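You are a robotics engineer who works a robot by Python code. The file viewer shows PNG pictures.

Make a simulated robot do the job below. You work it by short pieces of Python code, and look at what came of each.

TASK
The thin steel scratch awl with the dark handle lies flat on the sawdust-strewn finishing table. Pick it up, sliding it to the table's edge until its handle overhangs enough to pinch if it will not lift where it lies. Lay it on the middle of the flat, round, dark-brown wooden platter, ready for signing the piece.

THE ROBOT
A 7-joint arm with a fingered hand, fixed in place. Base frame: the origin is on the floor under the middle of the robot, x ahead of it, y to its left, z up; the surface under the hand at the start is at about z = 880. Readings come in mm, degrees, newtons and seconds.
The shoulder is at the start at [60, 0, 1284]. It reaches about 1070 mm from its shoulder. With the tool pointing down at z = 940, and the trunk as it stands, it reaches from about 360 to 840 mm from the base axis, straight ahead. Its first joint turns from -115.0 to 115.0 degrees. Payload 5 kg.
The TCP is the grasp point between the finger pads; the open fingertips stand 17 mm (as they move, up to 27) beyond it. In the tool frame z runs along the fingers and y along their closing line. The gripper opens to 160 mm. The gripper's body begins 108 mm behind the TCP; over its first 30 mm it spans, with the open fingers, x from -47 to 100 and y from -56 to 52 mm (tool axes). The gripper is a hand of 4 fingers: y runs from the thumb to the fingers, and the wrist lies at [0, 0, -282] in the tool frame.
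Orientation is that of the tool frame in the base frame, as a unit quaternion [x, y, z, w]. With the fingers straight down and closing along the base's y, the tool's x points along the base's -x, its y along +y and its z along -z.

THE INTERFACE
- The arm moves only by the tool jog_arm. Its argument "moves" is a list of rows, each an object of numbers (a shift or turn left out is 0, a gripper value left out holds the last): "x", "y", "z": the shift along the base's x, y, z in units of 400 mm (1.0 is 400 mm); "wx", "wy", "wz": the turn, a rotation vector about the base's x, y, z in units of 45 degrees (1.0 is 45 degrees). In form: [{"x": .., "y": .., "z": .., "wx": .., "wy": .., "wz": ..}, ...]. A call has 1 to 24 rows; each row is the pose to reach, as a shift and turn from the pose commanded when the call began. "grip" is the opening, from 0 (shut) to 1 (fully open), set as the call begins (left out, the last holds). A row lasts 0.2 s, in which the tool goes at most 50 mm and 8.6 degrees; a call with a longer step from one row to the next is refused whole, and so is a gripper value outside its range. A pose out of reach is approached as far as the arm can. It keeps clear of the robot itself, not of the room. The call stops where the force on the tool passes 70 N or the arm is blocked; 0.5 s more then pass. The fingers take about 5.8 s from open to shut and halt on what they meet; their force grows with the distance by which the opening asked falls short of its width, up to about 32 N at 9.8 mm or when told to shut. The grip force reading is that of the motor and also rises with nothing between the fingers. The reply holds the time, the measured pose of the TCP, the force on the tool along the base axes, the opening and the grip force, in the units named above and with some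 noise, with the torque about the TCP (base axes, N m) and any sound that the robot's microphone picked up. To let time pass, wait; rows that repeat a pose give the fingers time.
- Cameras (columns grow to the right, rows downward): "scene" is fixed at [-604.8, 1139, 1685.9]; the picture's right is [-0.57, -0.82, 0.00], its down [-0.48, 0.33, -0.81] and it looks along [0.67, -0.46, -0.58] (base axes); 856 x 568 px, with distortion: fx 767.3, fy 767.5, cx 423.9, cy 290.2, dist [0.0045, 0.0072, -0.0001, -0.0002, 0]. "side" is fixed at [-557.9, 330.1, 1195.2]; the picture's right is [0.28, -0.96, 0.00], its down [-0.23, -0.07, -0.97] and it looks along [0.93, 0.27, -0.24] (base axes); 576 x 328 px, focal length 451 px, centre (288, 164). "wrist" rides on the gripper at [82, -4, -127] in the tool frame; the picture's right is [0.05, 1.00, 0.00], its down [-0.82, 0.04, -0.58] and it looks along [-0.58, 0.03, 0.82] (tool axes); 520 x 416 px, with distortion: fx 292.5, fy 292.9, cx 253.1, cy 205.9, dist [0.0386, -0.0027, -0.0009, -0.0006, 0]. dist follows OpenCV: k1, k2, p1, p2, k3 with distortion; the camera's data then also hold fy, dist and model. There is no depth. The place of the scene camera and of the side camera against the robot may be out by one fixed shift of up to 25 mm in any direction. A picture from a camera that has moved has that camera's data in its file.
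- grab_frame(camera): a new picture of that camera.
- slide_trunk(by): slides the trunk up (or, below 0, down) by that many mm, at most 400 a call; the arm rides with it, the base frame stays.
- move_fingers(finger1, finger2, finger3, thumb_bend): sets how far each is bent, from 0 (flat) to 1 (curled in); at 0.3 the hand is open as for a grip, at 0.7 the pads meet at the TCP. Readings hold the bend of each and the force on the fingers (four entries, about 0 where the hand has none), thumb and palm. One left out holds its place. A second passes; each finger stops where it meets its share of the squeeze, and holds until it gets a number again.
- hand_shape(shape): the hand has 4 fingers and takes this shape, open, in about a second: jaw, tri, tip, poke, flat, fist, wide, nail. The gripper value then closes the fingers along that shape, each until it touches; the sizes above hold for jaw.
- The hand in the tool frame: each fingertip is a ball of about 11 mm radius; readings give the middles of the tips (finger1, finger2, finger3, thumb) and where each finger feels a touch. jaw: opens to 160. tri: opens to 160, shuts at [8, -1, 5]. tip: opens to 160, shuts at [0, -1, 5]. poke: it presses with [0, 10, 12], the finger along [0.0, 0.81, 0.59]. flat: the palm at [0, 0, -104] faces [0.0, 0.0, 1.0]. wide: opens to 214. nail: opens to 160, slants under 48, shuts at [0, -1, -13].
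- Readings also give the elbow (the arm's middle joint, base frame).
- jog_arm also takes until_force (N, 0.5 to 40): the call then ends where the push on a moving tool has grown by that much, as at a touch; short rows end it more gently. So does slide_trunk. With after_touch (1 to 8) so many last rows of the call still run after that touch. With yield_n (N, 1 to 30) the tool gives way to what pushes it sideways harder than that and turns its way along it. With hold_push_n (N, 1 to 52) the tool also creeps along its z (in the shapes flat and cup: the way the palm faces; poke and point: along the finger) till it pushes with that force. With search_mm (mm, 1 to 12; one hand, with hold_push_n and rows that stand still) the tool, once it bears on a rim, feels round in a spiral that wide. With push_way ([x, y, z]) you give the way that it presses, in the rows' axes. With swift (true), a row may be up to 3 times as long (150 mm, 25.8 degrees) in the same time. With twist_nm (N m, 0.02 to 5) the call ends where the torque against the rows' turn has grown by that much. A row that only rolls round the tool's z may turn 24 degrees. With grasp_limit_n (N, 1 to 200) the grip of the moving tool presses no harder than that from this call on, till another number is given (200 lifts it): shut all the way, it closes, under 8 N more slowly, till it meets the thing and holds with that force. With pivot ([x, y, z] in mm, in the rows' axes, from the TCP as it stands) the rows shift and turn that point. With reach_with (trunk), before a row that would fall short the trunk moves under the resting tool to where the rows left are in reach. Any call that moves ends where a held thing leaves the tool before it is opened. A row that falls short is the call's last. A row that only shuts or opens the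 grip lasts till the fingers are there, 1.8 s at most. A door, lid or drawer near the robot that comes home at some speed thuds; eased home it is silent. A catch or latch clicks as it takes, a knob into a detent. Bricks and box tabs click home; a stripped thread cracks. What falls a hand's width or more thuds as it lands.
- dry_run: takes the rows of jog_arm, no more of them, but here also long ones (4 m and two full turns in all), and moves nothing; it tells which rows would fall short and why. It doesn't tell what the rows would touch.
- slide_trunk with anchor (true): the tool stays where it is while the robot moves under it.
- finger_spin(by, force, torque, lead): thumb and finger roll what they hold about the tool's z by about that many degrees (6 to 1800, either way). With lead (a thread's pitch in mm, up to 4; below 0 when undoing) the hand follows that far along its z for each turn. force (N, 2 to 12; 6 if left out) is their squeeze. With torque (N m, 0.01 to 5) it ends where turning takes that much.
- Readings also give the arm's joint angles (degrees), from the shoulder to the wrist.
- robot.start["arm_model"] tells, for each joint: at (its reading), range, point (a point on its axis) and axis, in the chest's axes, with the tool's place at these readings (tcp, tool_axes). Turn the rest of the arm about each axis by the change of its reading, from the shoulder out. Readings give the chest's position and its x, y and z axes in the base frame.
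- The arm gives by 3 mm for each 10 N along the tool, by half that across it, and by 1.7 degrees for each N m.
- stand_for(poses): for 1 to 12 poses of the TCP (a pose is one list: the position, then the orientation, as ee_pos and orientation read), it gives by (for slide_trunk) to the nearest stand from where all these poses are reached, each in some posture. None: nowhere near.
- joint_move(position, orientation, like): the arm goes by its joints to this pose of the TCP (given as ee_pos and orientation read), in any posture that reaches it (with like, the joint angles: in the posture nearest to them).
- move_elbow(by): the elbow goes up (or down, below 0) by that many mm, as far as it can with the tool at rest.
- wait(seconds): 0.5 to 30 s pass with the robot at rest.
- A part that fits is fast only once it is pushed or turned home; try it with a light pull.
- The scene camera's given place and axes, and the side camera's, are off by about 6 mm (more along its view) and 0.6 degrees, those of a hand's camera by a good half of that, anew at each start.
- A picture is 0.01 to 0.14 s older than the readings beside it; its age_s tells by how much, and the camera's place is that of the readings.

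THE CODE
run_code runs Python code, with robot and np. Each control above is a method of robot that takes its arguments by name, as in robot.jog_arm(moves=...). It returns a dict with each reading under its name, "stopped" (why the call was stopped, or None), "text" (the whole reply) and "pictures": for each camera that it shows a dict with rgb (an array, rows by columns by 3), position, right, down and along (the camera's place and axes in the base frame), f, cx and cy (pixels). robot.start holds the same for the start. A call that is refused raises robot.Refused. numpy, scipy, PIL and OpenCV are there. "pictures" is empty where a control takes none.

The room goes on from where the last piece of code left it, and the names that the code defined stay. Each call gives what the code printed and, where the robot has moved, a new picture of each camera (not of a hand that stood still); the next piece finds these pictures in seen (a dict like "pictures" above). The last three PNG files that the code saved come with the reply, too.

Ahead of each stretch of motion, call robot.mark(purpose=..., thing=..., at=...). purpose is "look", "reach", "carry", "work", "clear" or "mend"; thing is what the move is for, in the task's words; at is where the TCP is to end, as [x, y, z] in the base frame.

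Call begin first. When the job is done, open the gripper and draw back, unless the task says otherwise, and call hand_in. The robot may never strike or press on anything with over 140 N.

Request:
begin()

```text
The code runs in /workdir/runs/start0.
clock: 0.0
ee_pos: [121.1, 478.9, 1097.8]
orientation: [0.0, 1.0, 0.0, 0.0]
force: [0.1, -0.4, -0.7]
wrist_torque: [0.02, -0.01, -0.01]
opening: 160.1
finger_force: 0.2
shape: jaw
bend: [0.3, 0.3, 0.3, 0.3]
finger forces: [0.0, 0.1, 0.0, 0.0, 0.0, 0.0]
fingertips: [[30.6, 89.6, 7.0], [0.4, 89.9, 7.1], [-29.7, 90.3, 6.8], [-0.7, -91.5, 3.7]]
joint angles: [-80.6, 21.3, 2.4, 113.8, -15.0, 52.4, -20.1]
elbow: [88.3, 176.1, 1635.4]
trunk travel left (down, up): [-893.0, 97.0]
chest position: [0.9, 0.3, 1283.2]
chest axes: [[1.0, 0.0002, 0.0], [-0.0002, 1.0, -0.0002], [0.0, 0.0002, 1.0]]
at 0 s; pictures: scene, wrist, side
```

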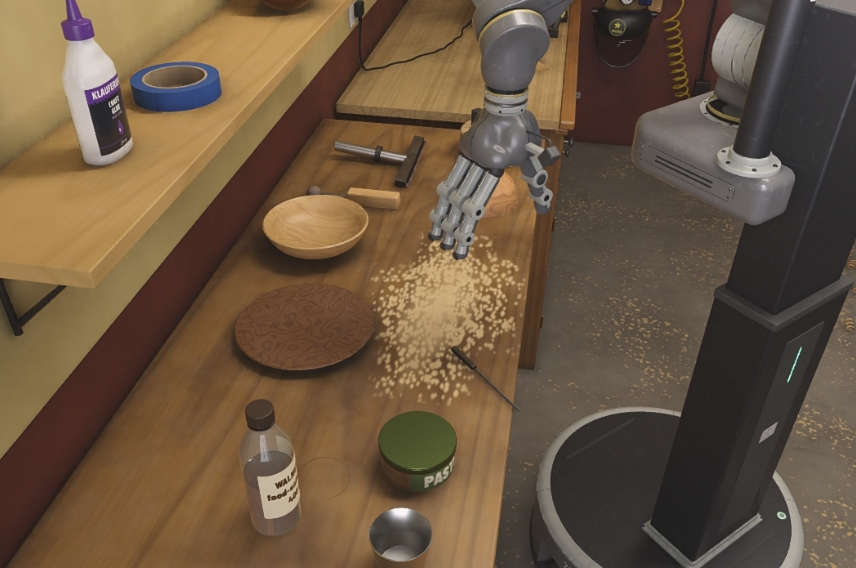

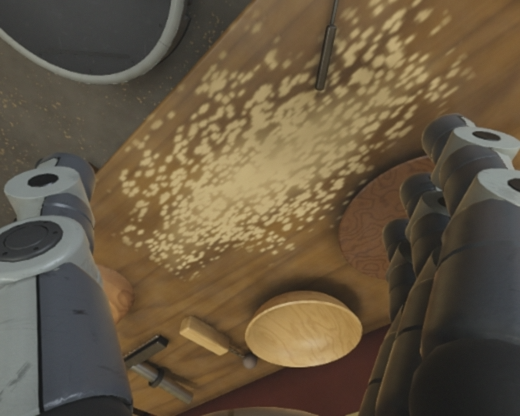

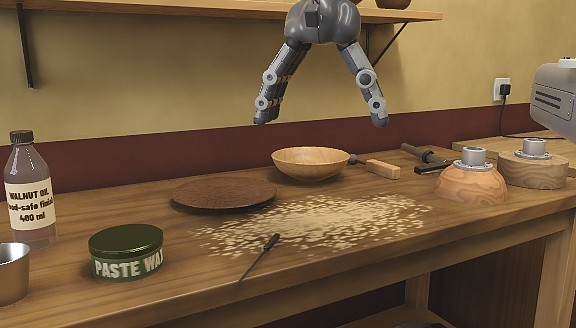

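```python
import cv2, json
from PIL import Image
S=robot.start
print(S.keys())
for k,v in S['pictures'].items():
    print(k,{a:(b if a!='rgb' else b.shape) for a,b in v.items()})
print(S['arm_model'])
def crop(p,box,s,name):
    im=Image.fromarray(p['rgb']).crop(box); im=im.resize((im.width*s,im.height*s),Image.BICUBIC); im.save(name)
P=S['pictures']
crop(P['scene'],(430,325,540,425),9,'a.png')
crop(P['side'],(220,220,300,295),11,'b.png')
crop(P['wrist'],(280,0,380,110),8,'c.png')
```

```text
dict_keys(['stopped', 'text', 'clock', 'ee_pos', 'orientation', 'force', 'wrist_torque', 'opening', 'finger_force', 'shape', 'bend', 'finger forces', 'fingertips', 'joint angles', 'elbow', 'trunk travel left (down, up)', 'chest position', 'chest axes', 'pictures', 'arm_model'])
scene {'position': array([-604.8, 1139. , 1685.9]), 'right': array([-0.571, -0.821,  0.   ]), 'down': array([-0.4784,  0.3327, -0.8127]), 'along': array([ 0.6672, -0.464 , -0.5827]), 'f': 767.3, 'cx': 423.9, 'cy': 290.2, 'fy': 767.5, 'dist': array([ 0.0045,  0.0072, -0.0001, -0.0002,  0.    ]), 'model': 'radial', 'age_s': 0.099, 'rgb': (568, 856, 3)}
wrist {'position': array([  39.5,  475.5, 1224.2]), 'right': array([-5.070e-02,  9.987e-01, -2.000e-04]), 'down': array([0.8163, 0.0416, 0.5761]), 'along': array([ 0.5754,  0.029 , -0.8174]), 'f': 292.5, 'cx': 253.1, 'cy': 205.9, 'fy': 292.9, 'dist': array([ 0.0386, -0.0027, -0.0009, -0.0006,  0.    ]), 'model': 'radial', 'age_s': 0.094, 'rgb': (416, 520, 3)}
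side {'position': array([-557.9,  330.1, 1195.2]), 'right': array([ 0.2822, -0.9594,  0.    ]), 'down': array([-0.2295, -0.0675, -0.971 ]), 'along': array([ 0.9315,  0.274 , -0.2392]), 'f': 450.6, 'cx': 288.0, 'cy': 164.0, 'age_s': 0.103, 'rgb': (328, 576, 3)}
{'at': [-80.65, 21.33, 2.37, 113.76, -15.01, 52.36, -20.12], 'range': [[-112.0, 112.0], [-18.0, 155.0], [-147.0, 147.0], [2.0, 147.0], [-164.0, 164.0], [-164.0, 164.0], [-172.0, 172.0]], 'point': [[60.0, -0.3, -99.9], [60.0, -0.3, 0.1], [66.9, 41.3, 108.2], [87.2, 175.0, 346.1], [100.9, 291.1, 285.0], [121.5, 478.8, 95.8], [121.5, 478.8, 25.8]], 'axis': [[0.0, 0.0002, -1.0], [-0.9867, 0.1625, 0.0], [0.0591, 0.3587, 0.9316], [-0.9921, 0.1244, 0.0151], [0.0773, 0.7022, -0.7078], [-0.8133, 0.298, -0.4998], [-0.0003, 0.0004, -1.0]], 'slides': [False, False, False, False, False, False, False], 'tcp': [121.4, 478.9, -185.9], 'tool_axes': [[-1.0, -0.0002, 0.0003], [-0.0002, 1.0, 0.0004], [-0.0003, 0.0004, -1.0]]}
at 0 s; pictures: a.png, b.png, c.png
```

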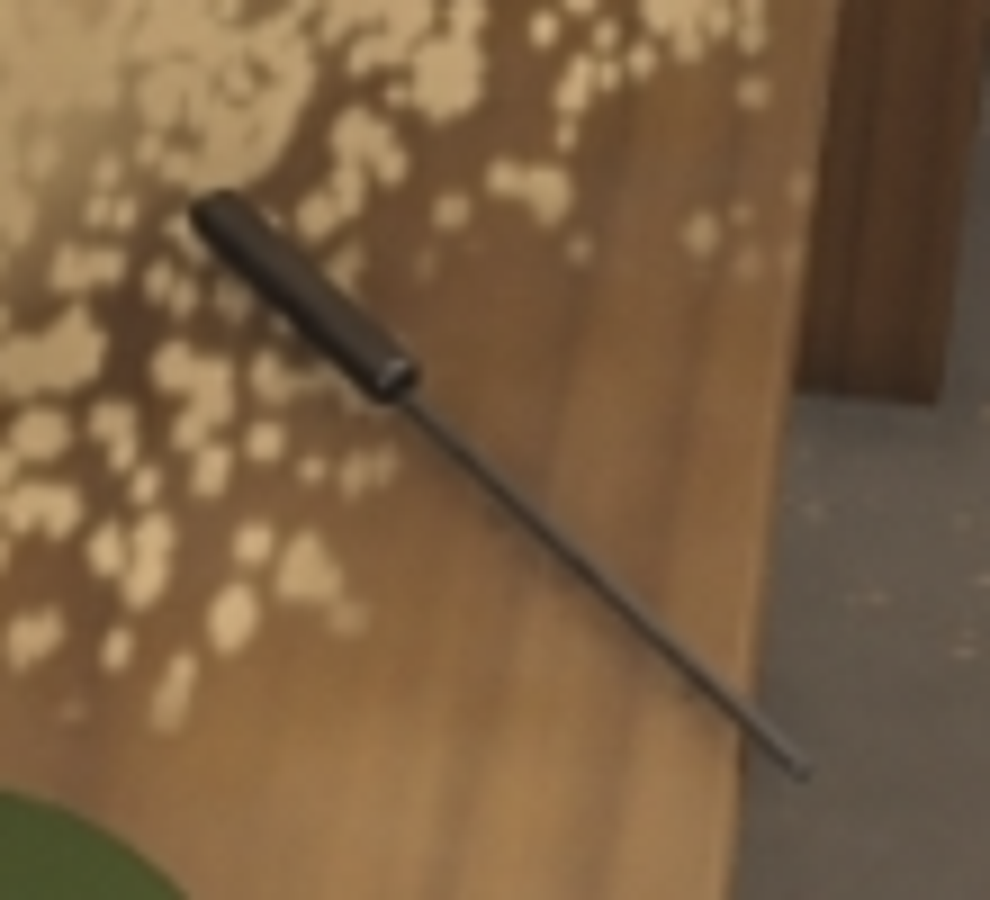

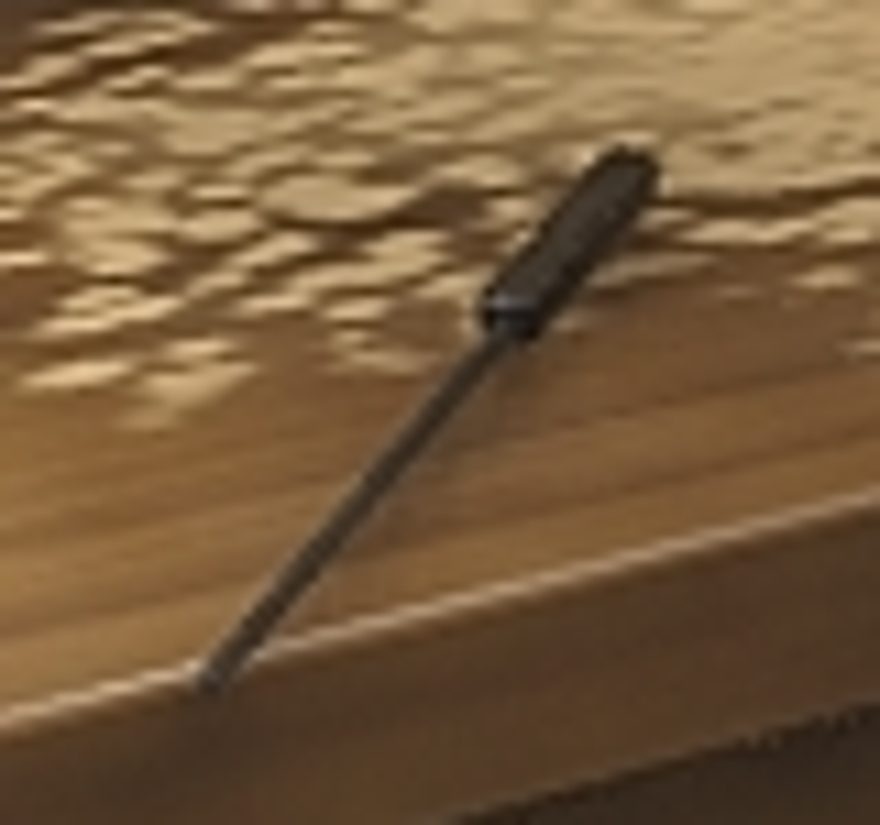

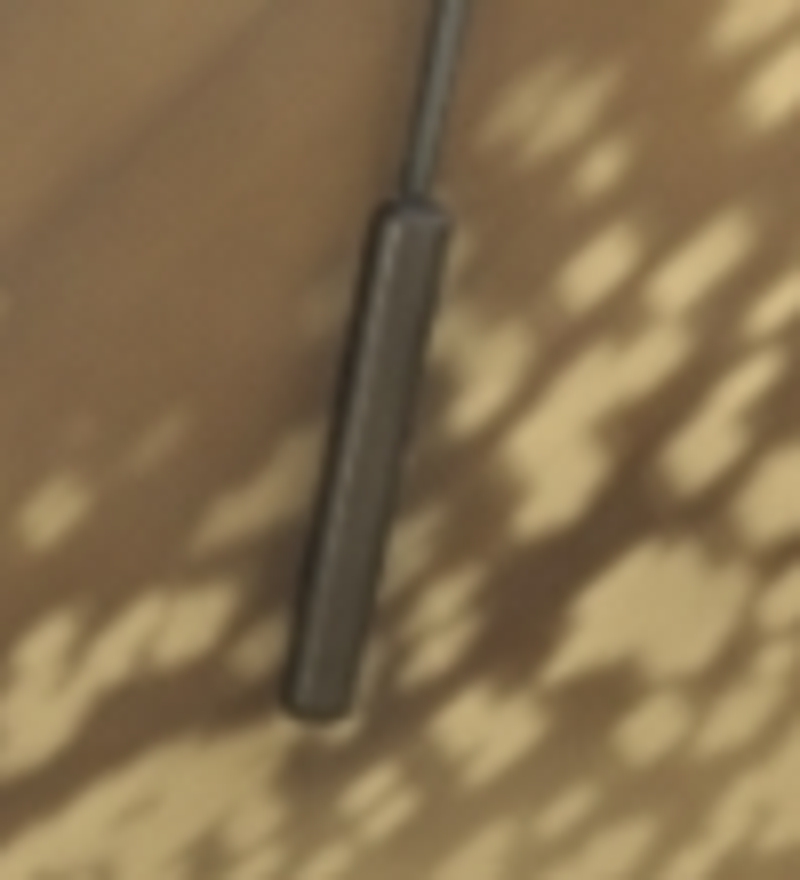

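```python
def ray(p,u,v):
    K=np.array([[p['f'],0,p['cx']],[0,p.get('fy',p['f']),p['cy']],[0,0,1.]])
    d=np.array(p.get('dist',np.zeros(5)),float)
    x,y=cv2.undistortPoints(np.array([[[u,v]]],float),K,d)[0,0]
    r=x*np.array(p['right'])+y*np.array(p['down'])+np.array(p['along'])
    return np.array(p['position'],float),r/np.linalg.norm(r)
def onz(p,u,v,z):
    o,r=ray(p,u,v); return o+r*(z-o[2])/r[2]
def proj(p,X):
    X=np.atleast_2d(X)-p['position']
    c=np.stack([X@p['right'],X@p['down'],X@p['along']],1)
    K=np.array([[p['f'],0,p['cx']],[0,p.get('fy',p['f']),p['cy']],[0,0,1.]])
    return cv2.projectPoints(c,np.zeros(3),np.zeros(3),K,np.array(p.get('dist',np.zeros(5)),float))[0][:,0]
def tri(rs):
    A=np.zeros((3,3));b=np.zeros(3)
    for o,r in rs:
        M=np.eye(3)-np.outer(r,r);A+=M;b+=M@o
    X=np.linalg.solve(A,b)
    return X,[np.linalg.norm(np.cross(X-o,r)).round(1) for o,r in rs]
np.set_printoptions(precision=1,suppress=True)
def un(box,s,x,y): return (box[0]+x/s-.5,box[1]+y/s-.5)
pts={'butt':{'scene':un((430,325),9,210,205),'side':un((220,220),11,635,165),'wrist':un((280,0),8,317,712)},
'neck':{'scene':un((430,325),9,398,385),'side':un((220,220),11,508,322),'wrist':un((280,0),8,414,208)},
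'tip':{'scene':un((430,325),9,805,773),'side':un((220,220),11,208,685)}}
for n,d in pts.items():
    print(n,tri([ray(P[c],*uv) for c,uv in d.items()]))
    for c,uv in d.items(): print('  ',c,onz(P[c],*uv,885))
crop(P['scene'],(220,265,390,390),6,'a.png')
crop(P['side'],(160,165,290,225),8,'b.png')
crop(P['wrist'],(320,140,460,300),6,'c.png')
```

```text
butt (array([128.9, 555.5, 894.1]), [np.float64(15.9), np.float64(4.2), np.float64(14.3)])
   scene [154.9 553.4 885. ]
   side [147.  557.2 885. ]
   wrist [117.2 552.1 885. ]
neck (array([ 71.9, 556.5, 894.1]), [np.float64(16.5), np.float64(4.8), np.float64(14.1)])
   scene [ 97.  555.6 885. ]
   side [ 85.  557.2 885. ]
   wrist [ 59.3 553.  885. ]
tip (array([-17.9, 560.5, 882. ]), [np.float64(3.4), np.float64(3.4)])
   scene [-16.4 559.6 885. ]
   side [-29.1 557.8 885. ]
at 0 s; pictures: a.png, b.png, c.png
```

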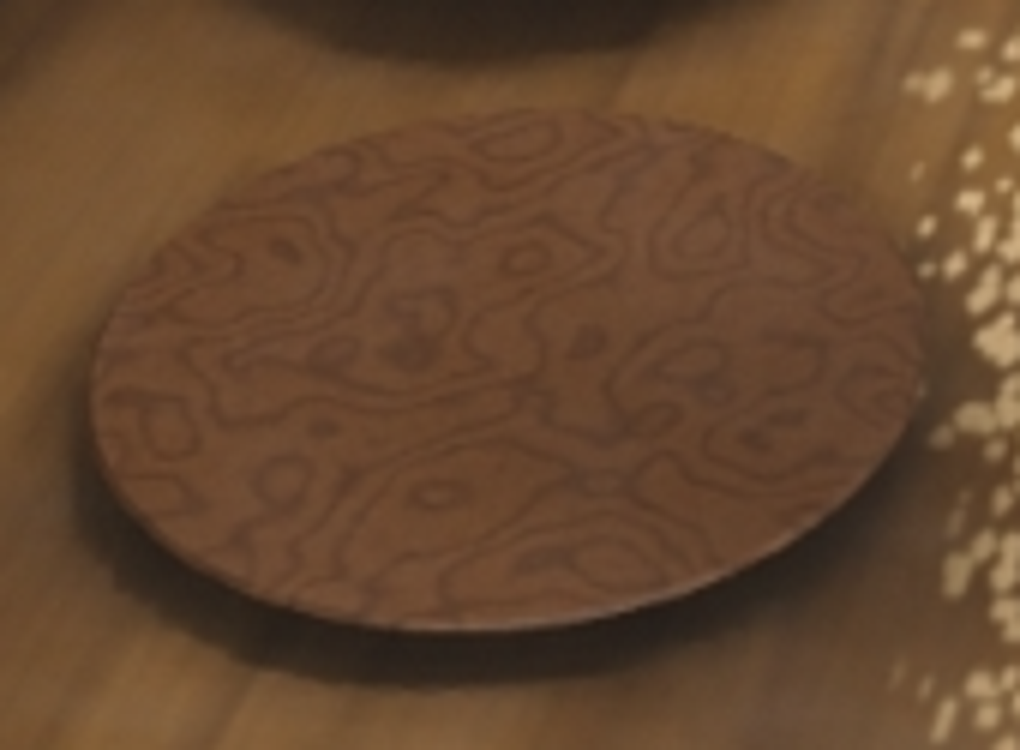

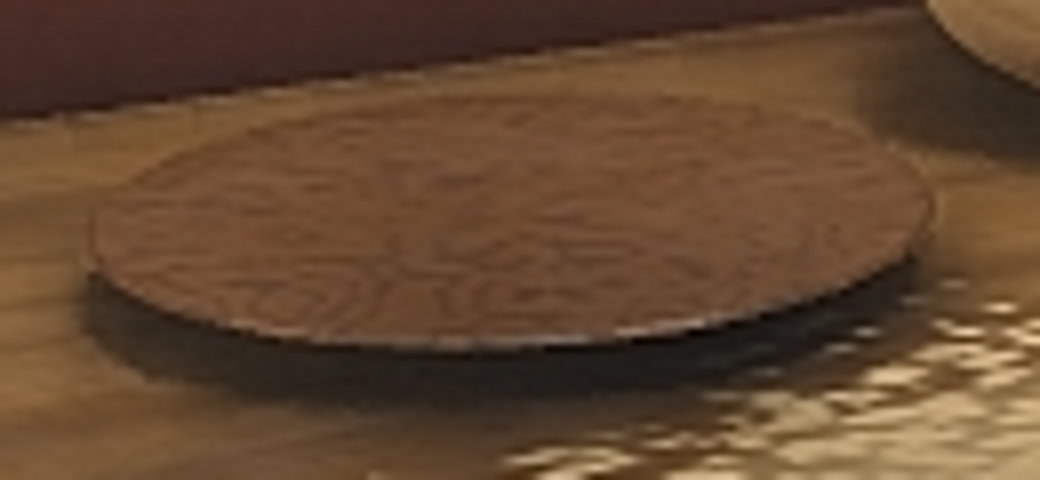

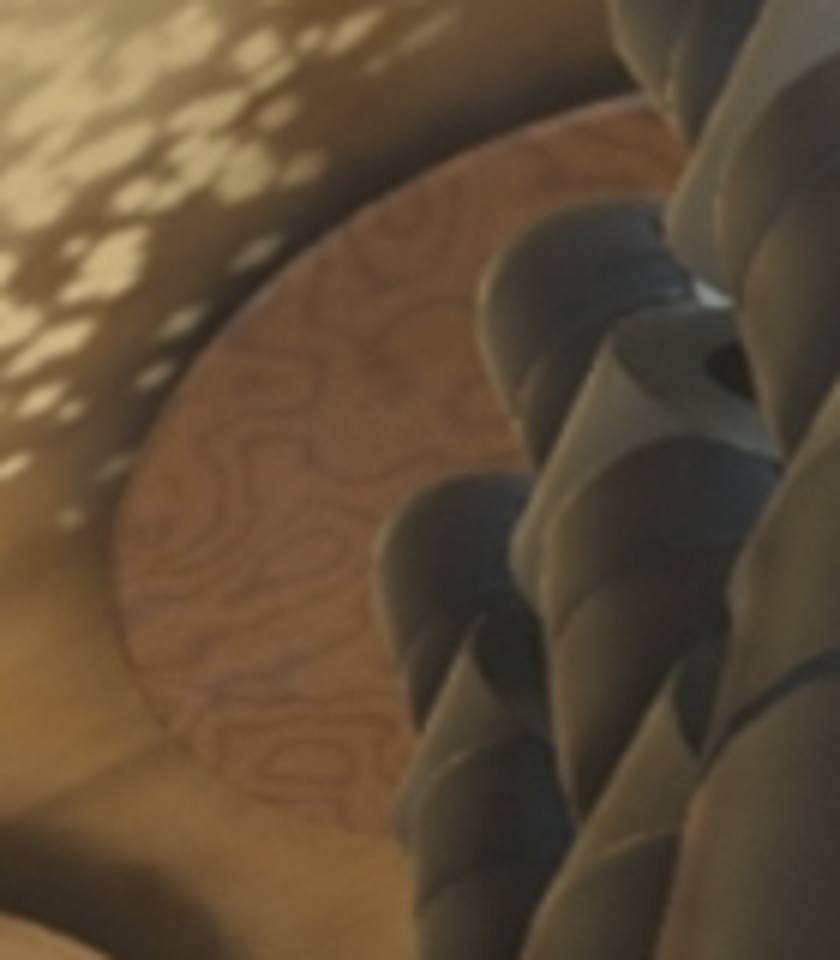

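```python
from scipy.spatial.transform import Rotation as Rot
def tips(r):
    R=Rot.from_quat(r['orientation']).as_matrix()
    return np.array(r['ee_pos'])+np.array(r['fingertips'])@R.T
def overlay(p,box,s,name,X=None,rad=11):
    im=Image.fromarray(p['rgb']).crop(box); im=np.array(im.resize((im.width*s,im.height*s),Image.BICUBIC))
    if X is not None:
        for x,uv in zip(X,proj(p,X)):
            d=(x-p['position'])@p['along']
            c=(int((uv[0]+.5-box[0])*s),int((uv[1]+.5-box[1])*s))
            cv2.circle(im,c,max(1,int(rad*p['f']/d*s)),(0,255,0),1);cv2.circle(im,c,2,(255,0,0),-1)
    Image.fromarray(im).save(name)
T=tips(S);print(T)
overlay(P['scene'],(410,160,570,280),7,'a.png',T)
overlay(P['side'],(240,70,400,145),7,'b.png',T)
overlay(P['wrist'],(0,0,520,416),2,'c.png',T)
```

```text
[[  90.5  568.5 1090.8]
 [ 120.7  568.8 1090.7]
 [ 150.8  569.2 1091. ]
 [ 121.8  387.4 1094.1]]
at 0 s; pictures: a.png, b.png, c.png
```

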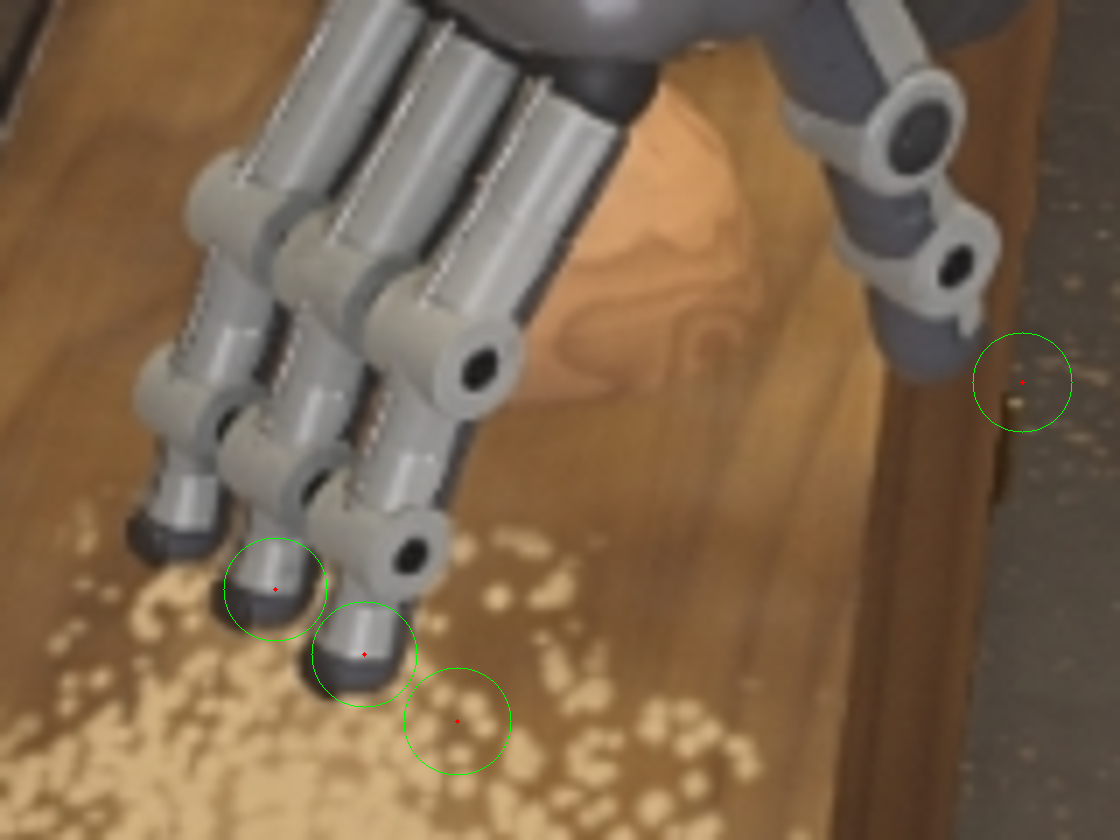

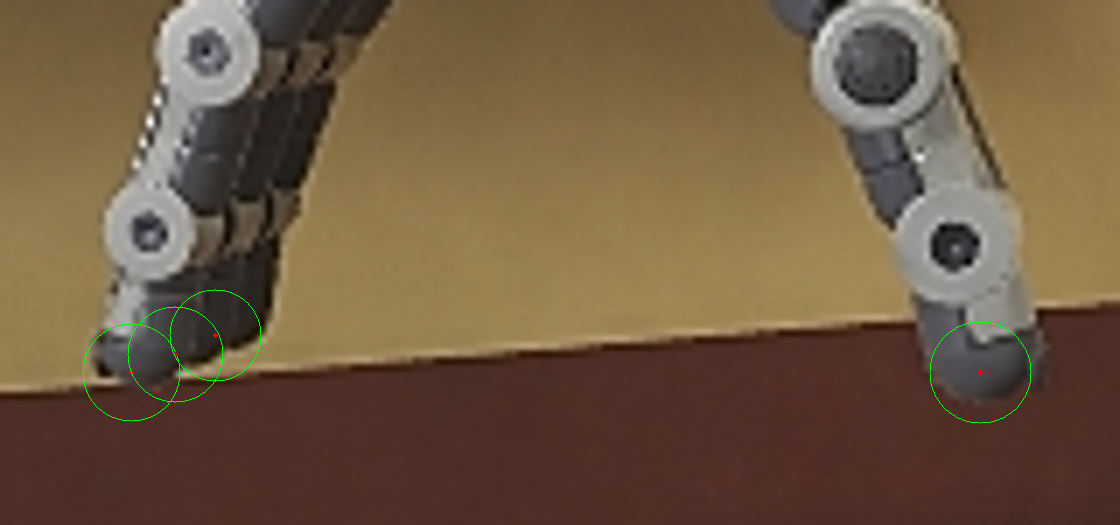

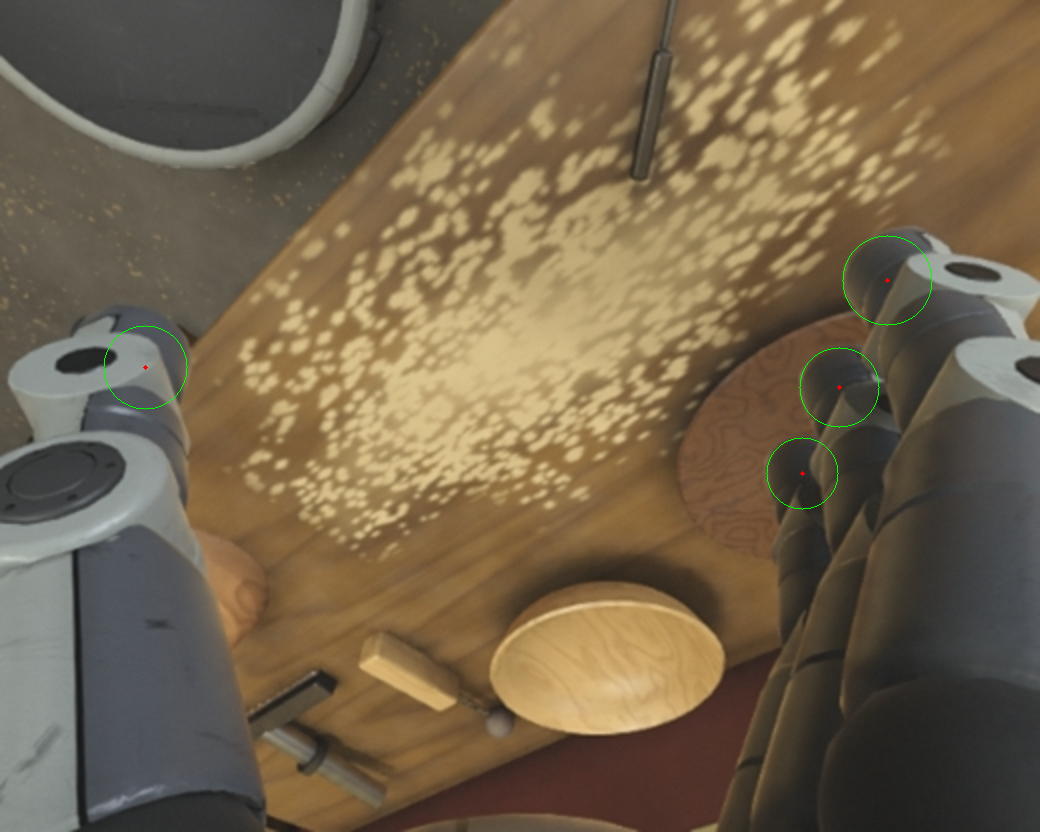

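```python
def ortho(p,x0,x1,y0,y1,z,s=2):
    xs=np.arange(x0,x1,1/s);ys=np.arange(y1,y0,-1/s)
    X,Y=np.meshgrid(xs,ys)
    uv=proj(p,np.stack([X.ravel(),Y.ravel(),np.full(X.size,z)],1)).reshape(*X.shape,2).astype(np.float32)
    return cv2.remap(p['rgb'],uv[...,0],uv[...,1],cv2.INTER_CUBIC)
a=ortho(P['wrist'],-50,450,330,830,880)
b=ortho(P['scene'],-50+37,450+37,332,832,880)
c=ortho(P['side'],-50+28,450+28,335,835,880)
Image.fromarray(a).save('a.png');Image.fromarray(b).save('b.png');Image.fromarray(c).save('c.png')
```

```text
at 0 s; pictures: a.png, b.png, c.png
```

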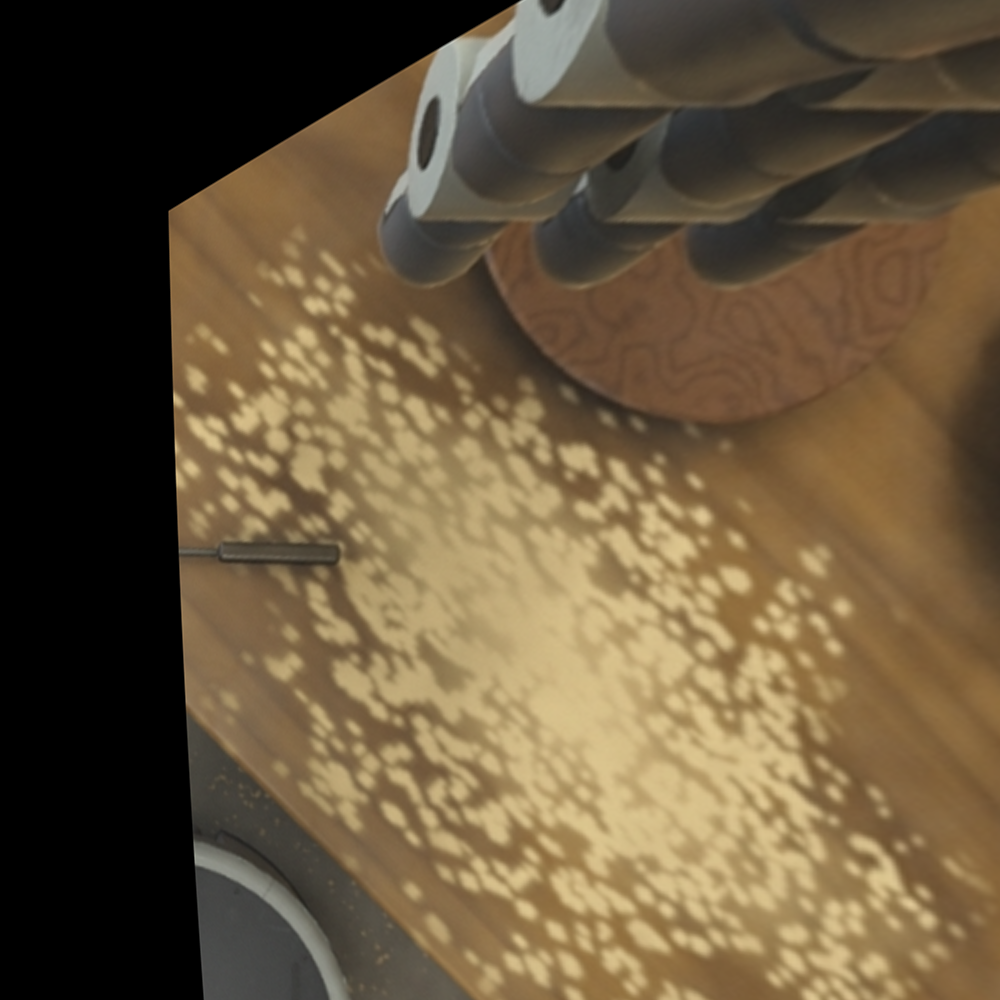

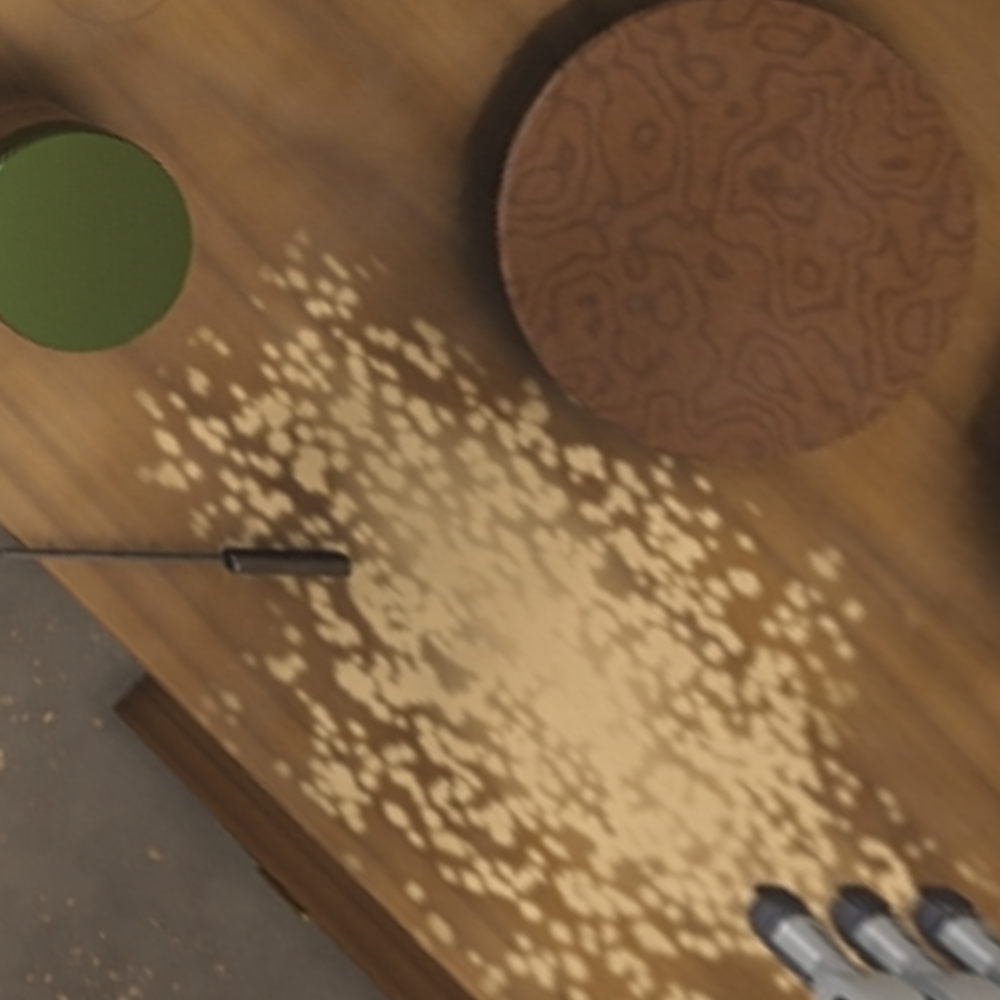

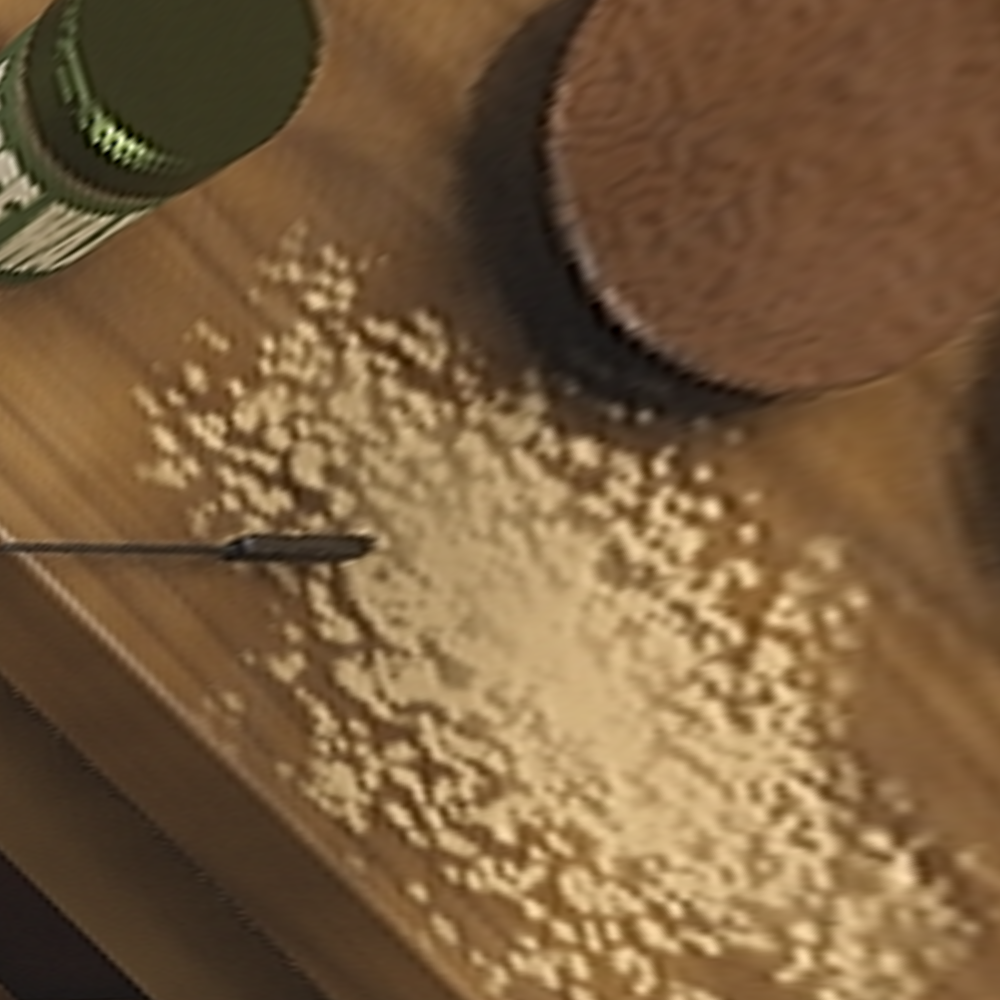

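```python
from scipy.optimize import least_squares
g=lambda im: cv2.cvtColor(im,cv2.COLOR_RGB2GRAY).astype(np.float32)
def match(A,B,pts,h=36,w=24,thr=.8):
    out=[]
    for (u,v) in pts:
        if min(u,v)<h+w or u>A.shape[1]-h-w-1 or v>A.shape[0]-h-w-1: out.append(None);continue
        t=A[v-h:v+h,u-h:u+h]
        if t.std()<12 or t.min()<5: out.append(None);continue
        r=cv2.matchTemplate(B[v-h-w:v+h+w,u-h-w:u+h+w],t,cv2.TM_CCOEFF_NORMED)
        _,m,_,(x,y)=cv2.minMaxLoc(r)
        if m<thr or x in(0,2*w) or y in(0,2*w): out.append(None);continue
        dx=.5*(r[y,x-1]-r[y,x+1])/(r[y,x-1]-2*m+r[y,x+1]);dy=.5*(r[y-1,x]-r[y+1,x])/(r[y-1,x]-2*m+r[y+1,x])
        out.append((u+x-w+dx,v+y-w+dy))
    return out
grid=[(u,v) for u in range(230,930,45) for v in range(290,940,45) if not(510<v<600 and u<400) and v<u+440 and np.hypot(u-720,v-190)>300]
mb=match(g(a),g(b),grid);mc=match(g(a),g(c),grid,thr=.7)
W=lambda uv,dx,dy: np.array([-50+dx+uv[0]/2,830+dy-uv[1]/2,880])
obs=[]
for q,x,y in zip(grid,mb,mc):
    if x is not None: obs.append((proj(P['wrist'],W(q,0,0))[0],'scene',proj(P['scene'],W(x,37,2))[0]))
    if y is not None: obs.append((proj(P['wrist'],W(q,0,0))[0],'side',proj(P['side'],W(y,28,5))[0]))
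print(len(obs))
def adj(p,d,w):
    q=dict(p);R=Rot.from_rotvec(np.radians(w)).as_matrix()
    q['position']=p['position']+d
    for k in('right','down','along'):q[k]=R@p[k]
    return q
ft={'scene':[(0,un((410,160),7,353,648)),(1,un((410,160),7,263,582)),(2,un((410,160),7,178,518)),(3,un((410,160),7,925,330))],
'side':[(0,un((240,70),7,142,342)),(3,un((240,70),7,982,349))]}
def cams(x):
    return {'scene':adj(P['scene'],x[0:3]+x[3:6],x[6:9]),'side':adj(P['side'],x[0:3]+x[9:12],x[12:15]),'wrist':adj(P['wrist'],x[15:18],x[18:21])}
def res(x):
    C=cams(x);r=[]
    for uw,cn,uv in obs: r+=list((proj(C[cn],onz(C['wrist'],*uw,880+x[21]))[0]-uv)/.4)
    for cn,l in ft.items():
        for i,uv in l: r+=list((proj(C[cn],T[i])[0]-uv)/1.)
    r+=list(x[:3]/15)+list(x[3:6]/4)+list(x[6:9]/.4)+list(x[9:12]/4)+list(x[12:15]/.4)+list(x[15:18]/2)+list(x[18:21]/.25)+[x[21]/4]
    return np.array(r)
sol=least_squares(res,np.zeros(22),loss='soft_l1');print(sol.x.round(2).tolist(),sol.cost)
C=cams(sol.x)
for n,d in pts.items(): print(n,tri([ray(C[c_],*uv) for c_,uv in d.items()]))
rim={'scene':[un((220,265),6,*q) for q in[(92,390),(130,285),(240,195),(400,125),(560,108),(720,135),(850,205),(922,340),(890,455),(780,550),(620,612),(460,630),(300,605),(170,535)]],
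'side':[un((160,165),8,*q) for q in[(90,240),(170,168),(330,118),(540,92),(740,103),(880,145),(935,205),(860,272),(700,322),(500,345),(300,338),(160,302)]],
'wrist':[un((320,140),6,*q) for q in[(630,95),(480,145),(330,235),(200,355),(125,480),(115,580),(165,730),(270,805)]]}
def rr(x):
    return [np.linalg.norm(onz(C[cn],*uv,x[2])[:2]-x[:2])-x[3] for cn,l in rim.items() for uv in l]
s2=least_squares(rr,[300,730,900,115]);print(s2.x,np.array(rr(s2.x)))
```

```text
254
[-19.56, 1.56, -1.05, -3.96, -2.03, 0.88, -0.31, 0.5, -0.04, 2.26, 2.19, -0.96, -0.15, 0.07, -0.5, 1.48, 0.99, -0.71, -0.19, -0.29, 0.09, 1.34] 15.027384628510212
butt (array([120. , 551.2, 886.2]), [np.float64(0.4), np.float64(0.7), np.float64(0.5)])
neck (array([ 62.7, 552.6, 885. ]), [np.float64(0.5), np.float64(0.4), np.float64(0.4)])
tip (array([-47.8, 554.9, 883.5]), [np.float64(0.0), np.float64(0.0)])
[294.2 725.3 899.4 113.7] [-0.1  0.5 -1.3  1.8  1.2 -1.4 -2.8 -2.   0.8  1.2  1.3  1.2  0.  -1.5
  0.4 -4.  -2.9  3.3  3.2 -0.4 -0.1 -2.4 -1.3  0.5  1.9  0.3  0.3  0.6
 -0.2  0.4  1.3 -0.6  0.5  0.1]
at 0 s; pictures: none, as the robot has not moved
```

```python
n=np.array([1,1,0])/2**.5
e=[onz(C['scene'],*uv,881) for uv in[(325,120),(8,565),(545,160),(493,565)]]
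print(e,[x@n for x in e])
for z in (1250,1280,1310,1340):
    q=[onz(C['scene'],95,275,z),onz(C['scene'],340,3,z),onz(C['scene'],0,175,z),onz(C['side'],442,13,z),onz(C['side'],362,8,z)]
    print(z,[round(x@n) for x in q])
R0=Rot.from_quat([0,1,0,0])
def Q(yaw): return (Rot.from_euler('z',yaw,degrees=True)*R0).as_quat().tolist()
for yaw in (0,-25,-45,-70,-90):
    t=np.array([294,725,885])+39*np.array([np.cos(np.radians(yaw)),np.sin(np.radians(yaw)),0])
    p0=np.array(S['ee_pos'])
    way=[([75,552,935],-1.3),([75,552,880],-1.3),([75,552,950],-1.3),(t+[0,0,65],yaw),(t,yaw)]
    rows=[dict(zip('xyz',((np.array(p)-p0)/400).tolist()),wz=w/45) for p,w in way]
    print(yaw,t,robot.dry_run(moves=rows)['text'])
```

```text
[array([1036. ,  280.2,  881. ]), array([ 100.5, 1223.5,  881. ]), array([548.7, -36.6, 881. ]), array([-226.8,  748.7,  881. ])] [np.float64(930.6539847620828), np.float64(936.2288653593474), np.float64(362.09171260407857), np.float64(369.08498828540445)]
1250 [787, 800, 1006, 333, 331]
1280 [757, 769, 962, 599, 596]
1310 [728, 739, 918, 864, 860]
1340 [699, 709, 873, 1130, 1125]
0 [333. 725. 885.] every row is in reach
fingertips at the last pose, as now bent (base frame): [[303.0, 815.0, 878.0], [333.0, 815.0, 878.0], [363.0, 815.0, 878.0], [333.0, 633.0, 881.0]]
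-25 [329.3 708.5 885. ] every row is in reach
fingertips at the last pose, as now bent (base frame): [[340.0, 803.0, 878.0], [368.0, 790.0, 878.0], [395.0, 778.0, 878.0], [291.0, 625.0, 881.0]]
-45 [321.6 697.4 885. ] every row is in reach
fingertips at the last pose, as now bent (base frame): [[364.0, 783.0, 878.0], [386.0, 761.0, 878.0], [407.0, 740.0, 878.0], [257.0, 633.0, 881.0]]
-70 [307.3 688.4 885. ] every row is in reach
fingertips at the last pose, as now bent (base frame): [[382.0, 748.0, 878.0], [392.0, 719.0, 878.0], [402.0, 691.0, 878.0], [221.0, 657.0, 881.0]]
-90 [294. 686. 885.] every row is in reach
fingertips at the last pose, as now bent (base frame): [[384.0, 716.0, 878.0], [384.0, 686.0, 878.0], [384.0, 656.0, 878.0], [202.0, 686.0, 881.0]]
at 0 s; pictures: scene, wrist, side
```

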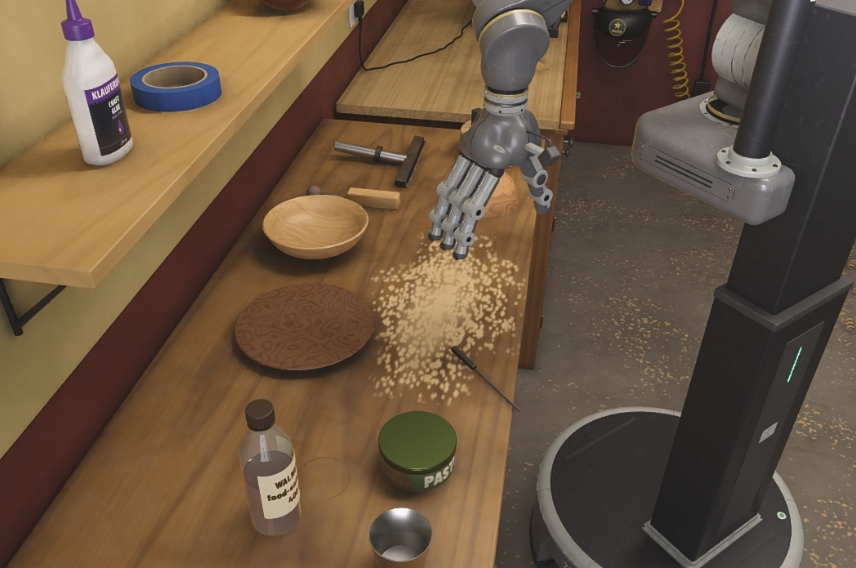

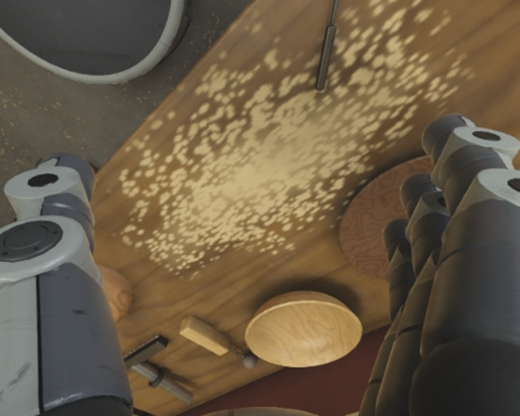

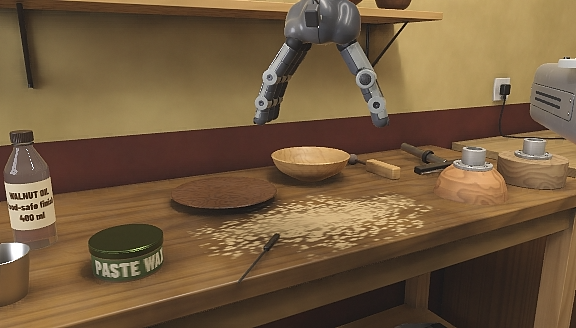

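```python
overlay(C['scene'],(440,0,620,140),6,'a.png',np.array([[121.5,479,1380],[121.5,479,1310],[121.5,479,1265]]),rad=55)
overlay(C['side'],(330,0,470,75),8,'b.png')
overlay(C['scene'],(0,220,160,345),6,'c.png')
```

```text
at 0 s; pictures: a.png, b.png, c.png
```

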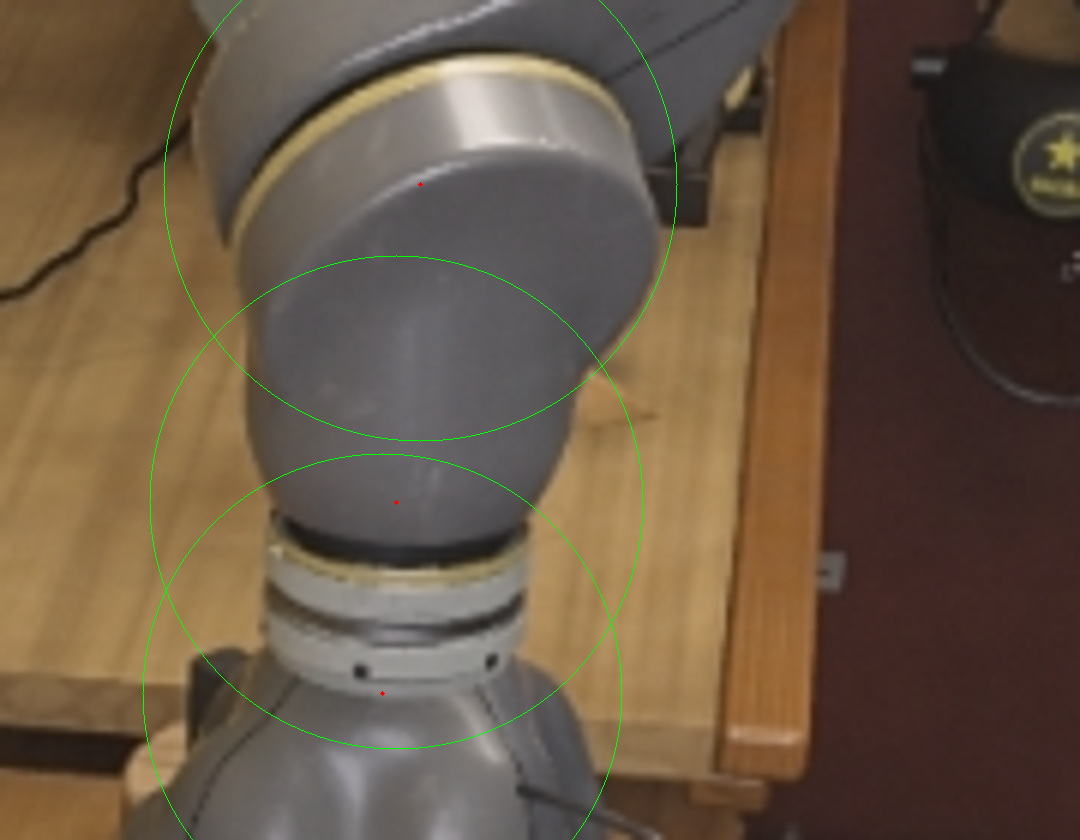

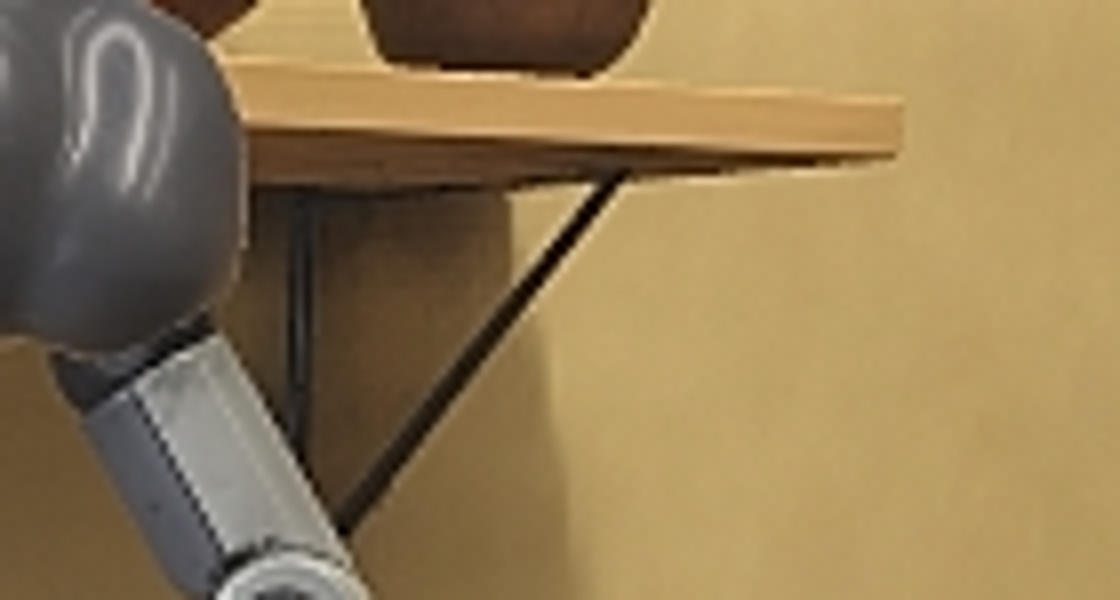

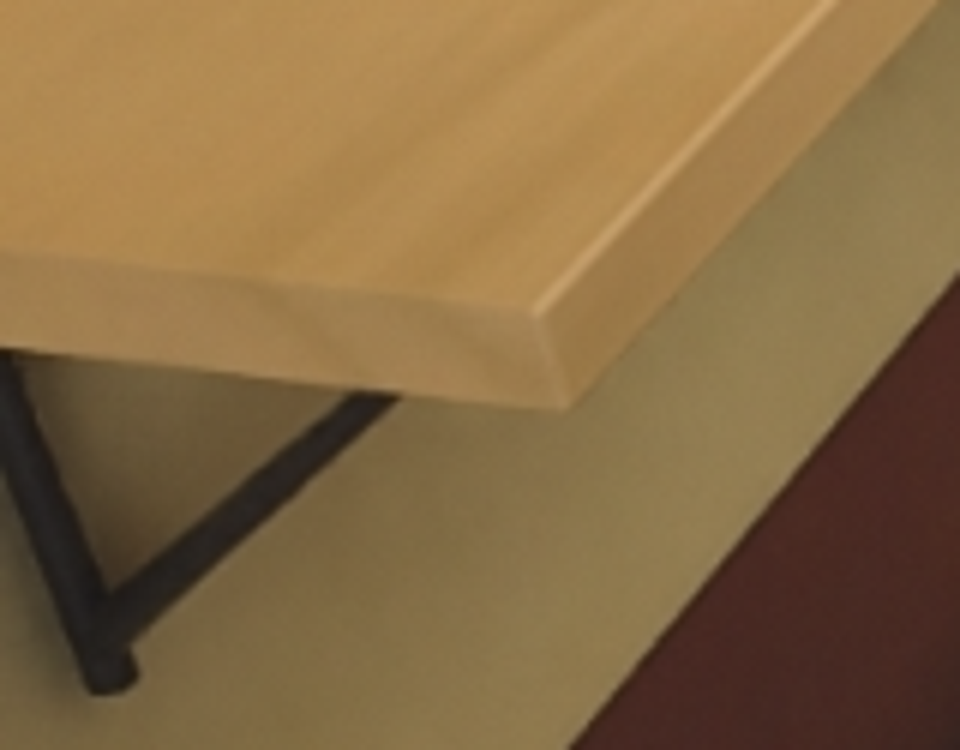

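```python
for z in (1265,1270,1275,1280,1285):
    q=[onz(C['scene'],*un((0,220),6,568,408),z),onz(C['scene'],*un((0,220),6,935,0),z),onz(C['side'],*un((330,0),8,900,155),z),onz(C['side'],*un((330,0),8,250,126),z)]
    print(z,[round(x@n) for x in q])
robot.mark(purpose='reach',thing='scratch awl',at=[75,552,880])
r=robot.hand_shape(shape='nail');print(r['text'])
```

```text
1265 [762, 763, 574, 586]
1270 [757, 758, 626, 638]
1275 [753, 753, 678, 691]
1280 [748, 748, 730, 744]
1285 [743, 744, 782, 796]
clock: 0.9
ee_pos: [121.3, 478.8, 1097.8]
orientation: [0.0, 1.0, 0.0, 0.0]
force: [-0.5, 0.2, -0.2]
wrist_torque: [0.01, 0.02, -0.05]
opening: 160.1
finger_force: 0.2
shape: nail
bend: [0.03, 0.3, 0.03, 0.25]
finger forces: [0.0, 0.1, 0.1, 0.1, 0.1, 0.1]
fingertips: [[30.5, 122.6, -14.9], [0.4, 89.9, 7.1], [-30.0, 123.5, -14.1], [-0.3, -91.9, 3.7]]
joint angles: [-80.6, 21.3, 2.4, 113.8, -15.0, 52.3, -20.1]
elbow: [88.3, 176.1, 1635.4]
trunk travel left (down, up): [-893.0, 97.0]
chest position: [0.9, 0.3, 1283.2]
chest axes: [[1.0, -0.0001, 0.0], [0.0001, 1.0, -0.0002], [0.0, 0.0002, 1.0]]
at 1 s; pictures: scene, wrist, side
```

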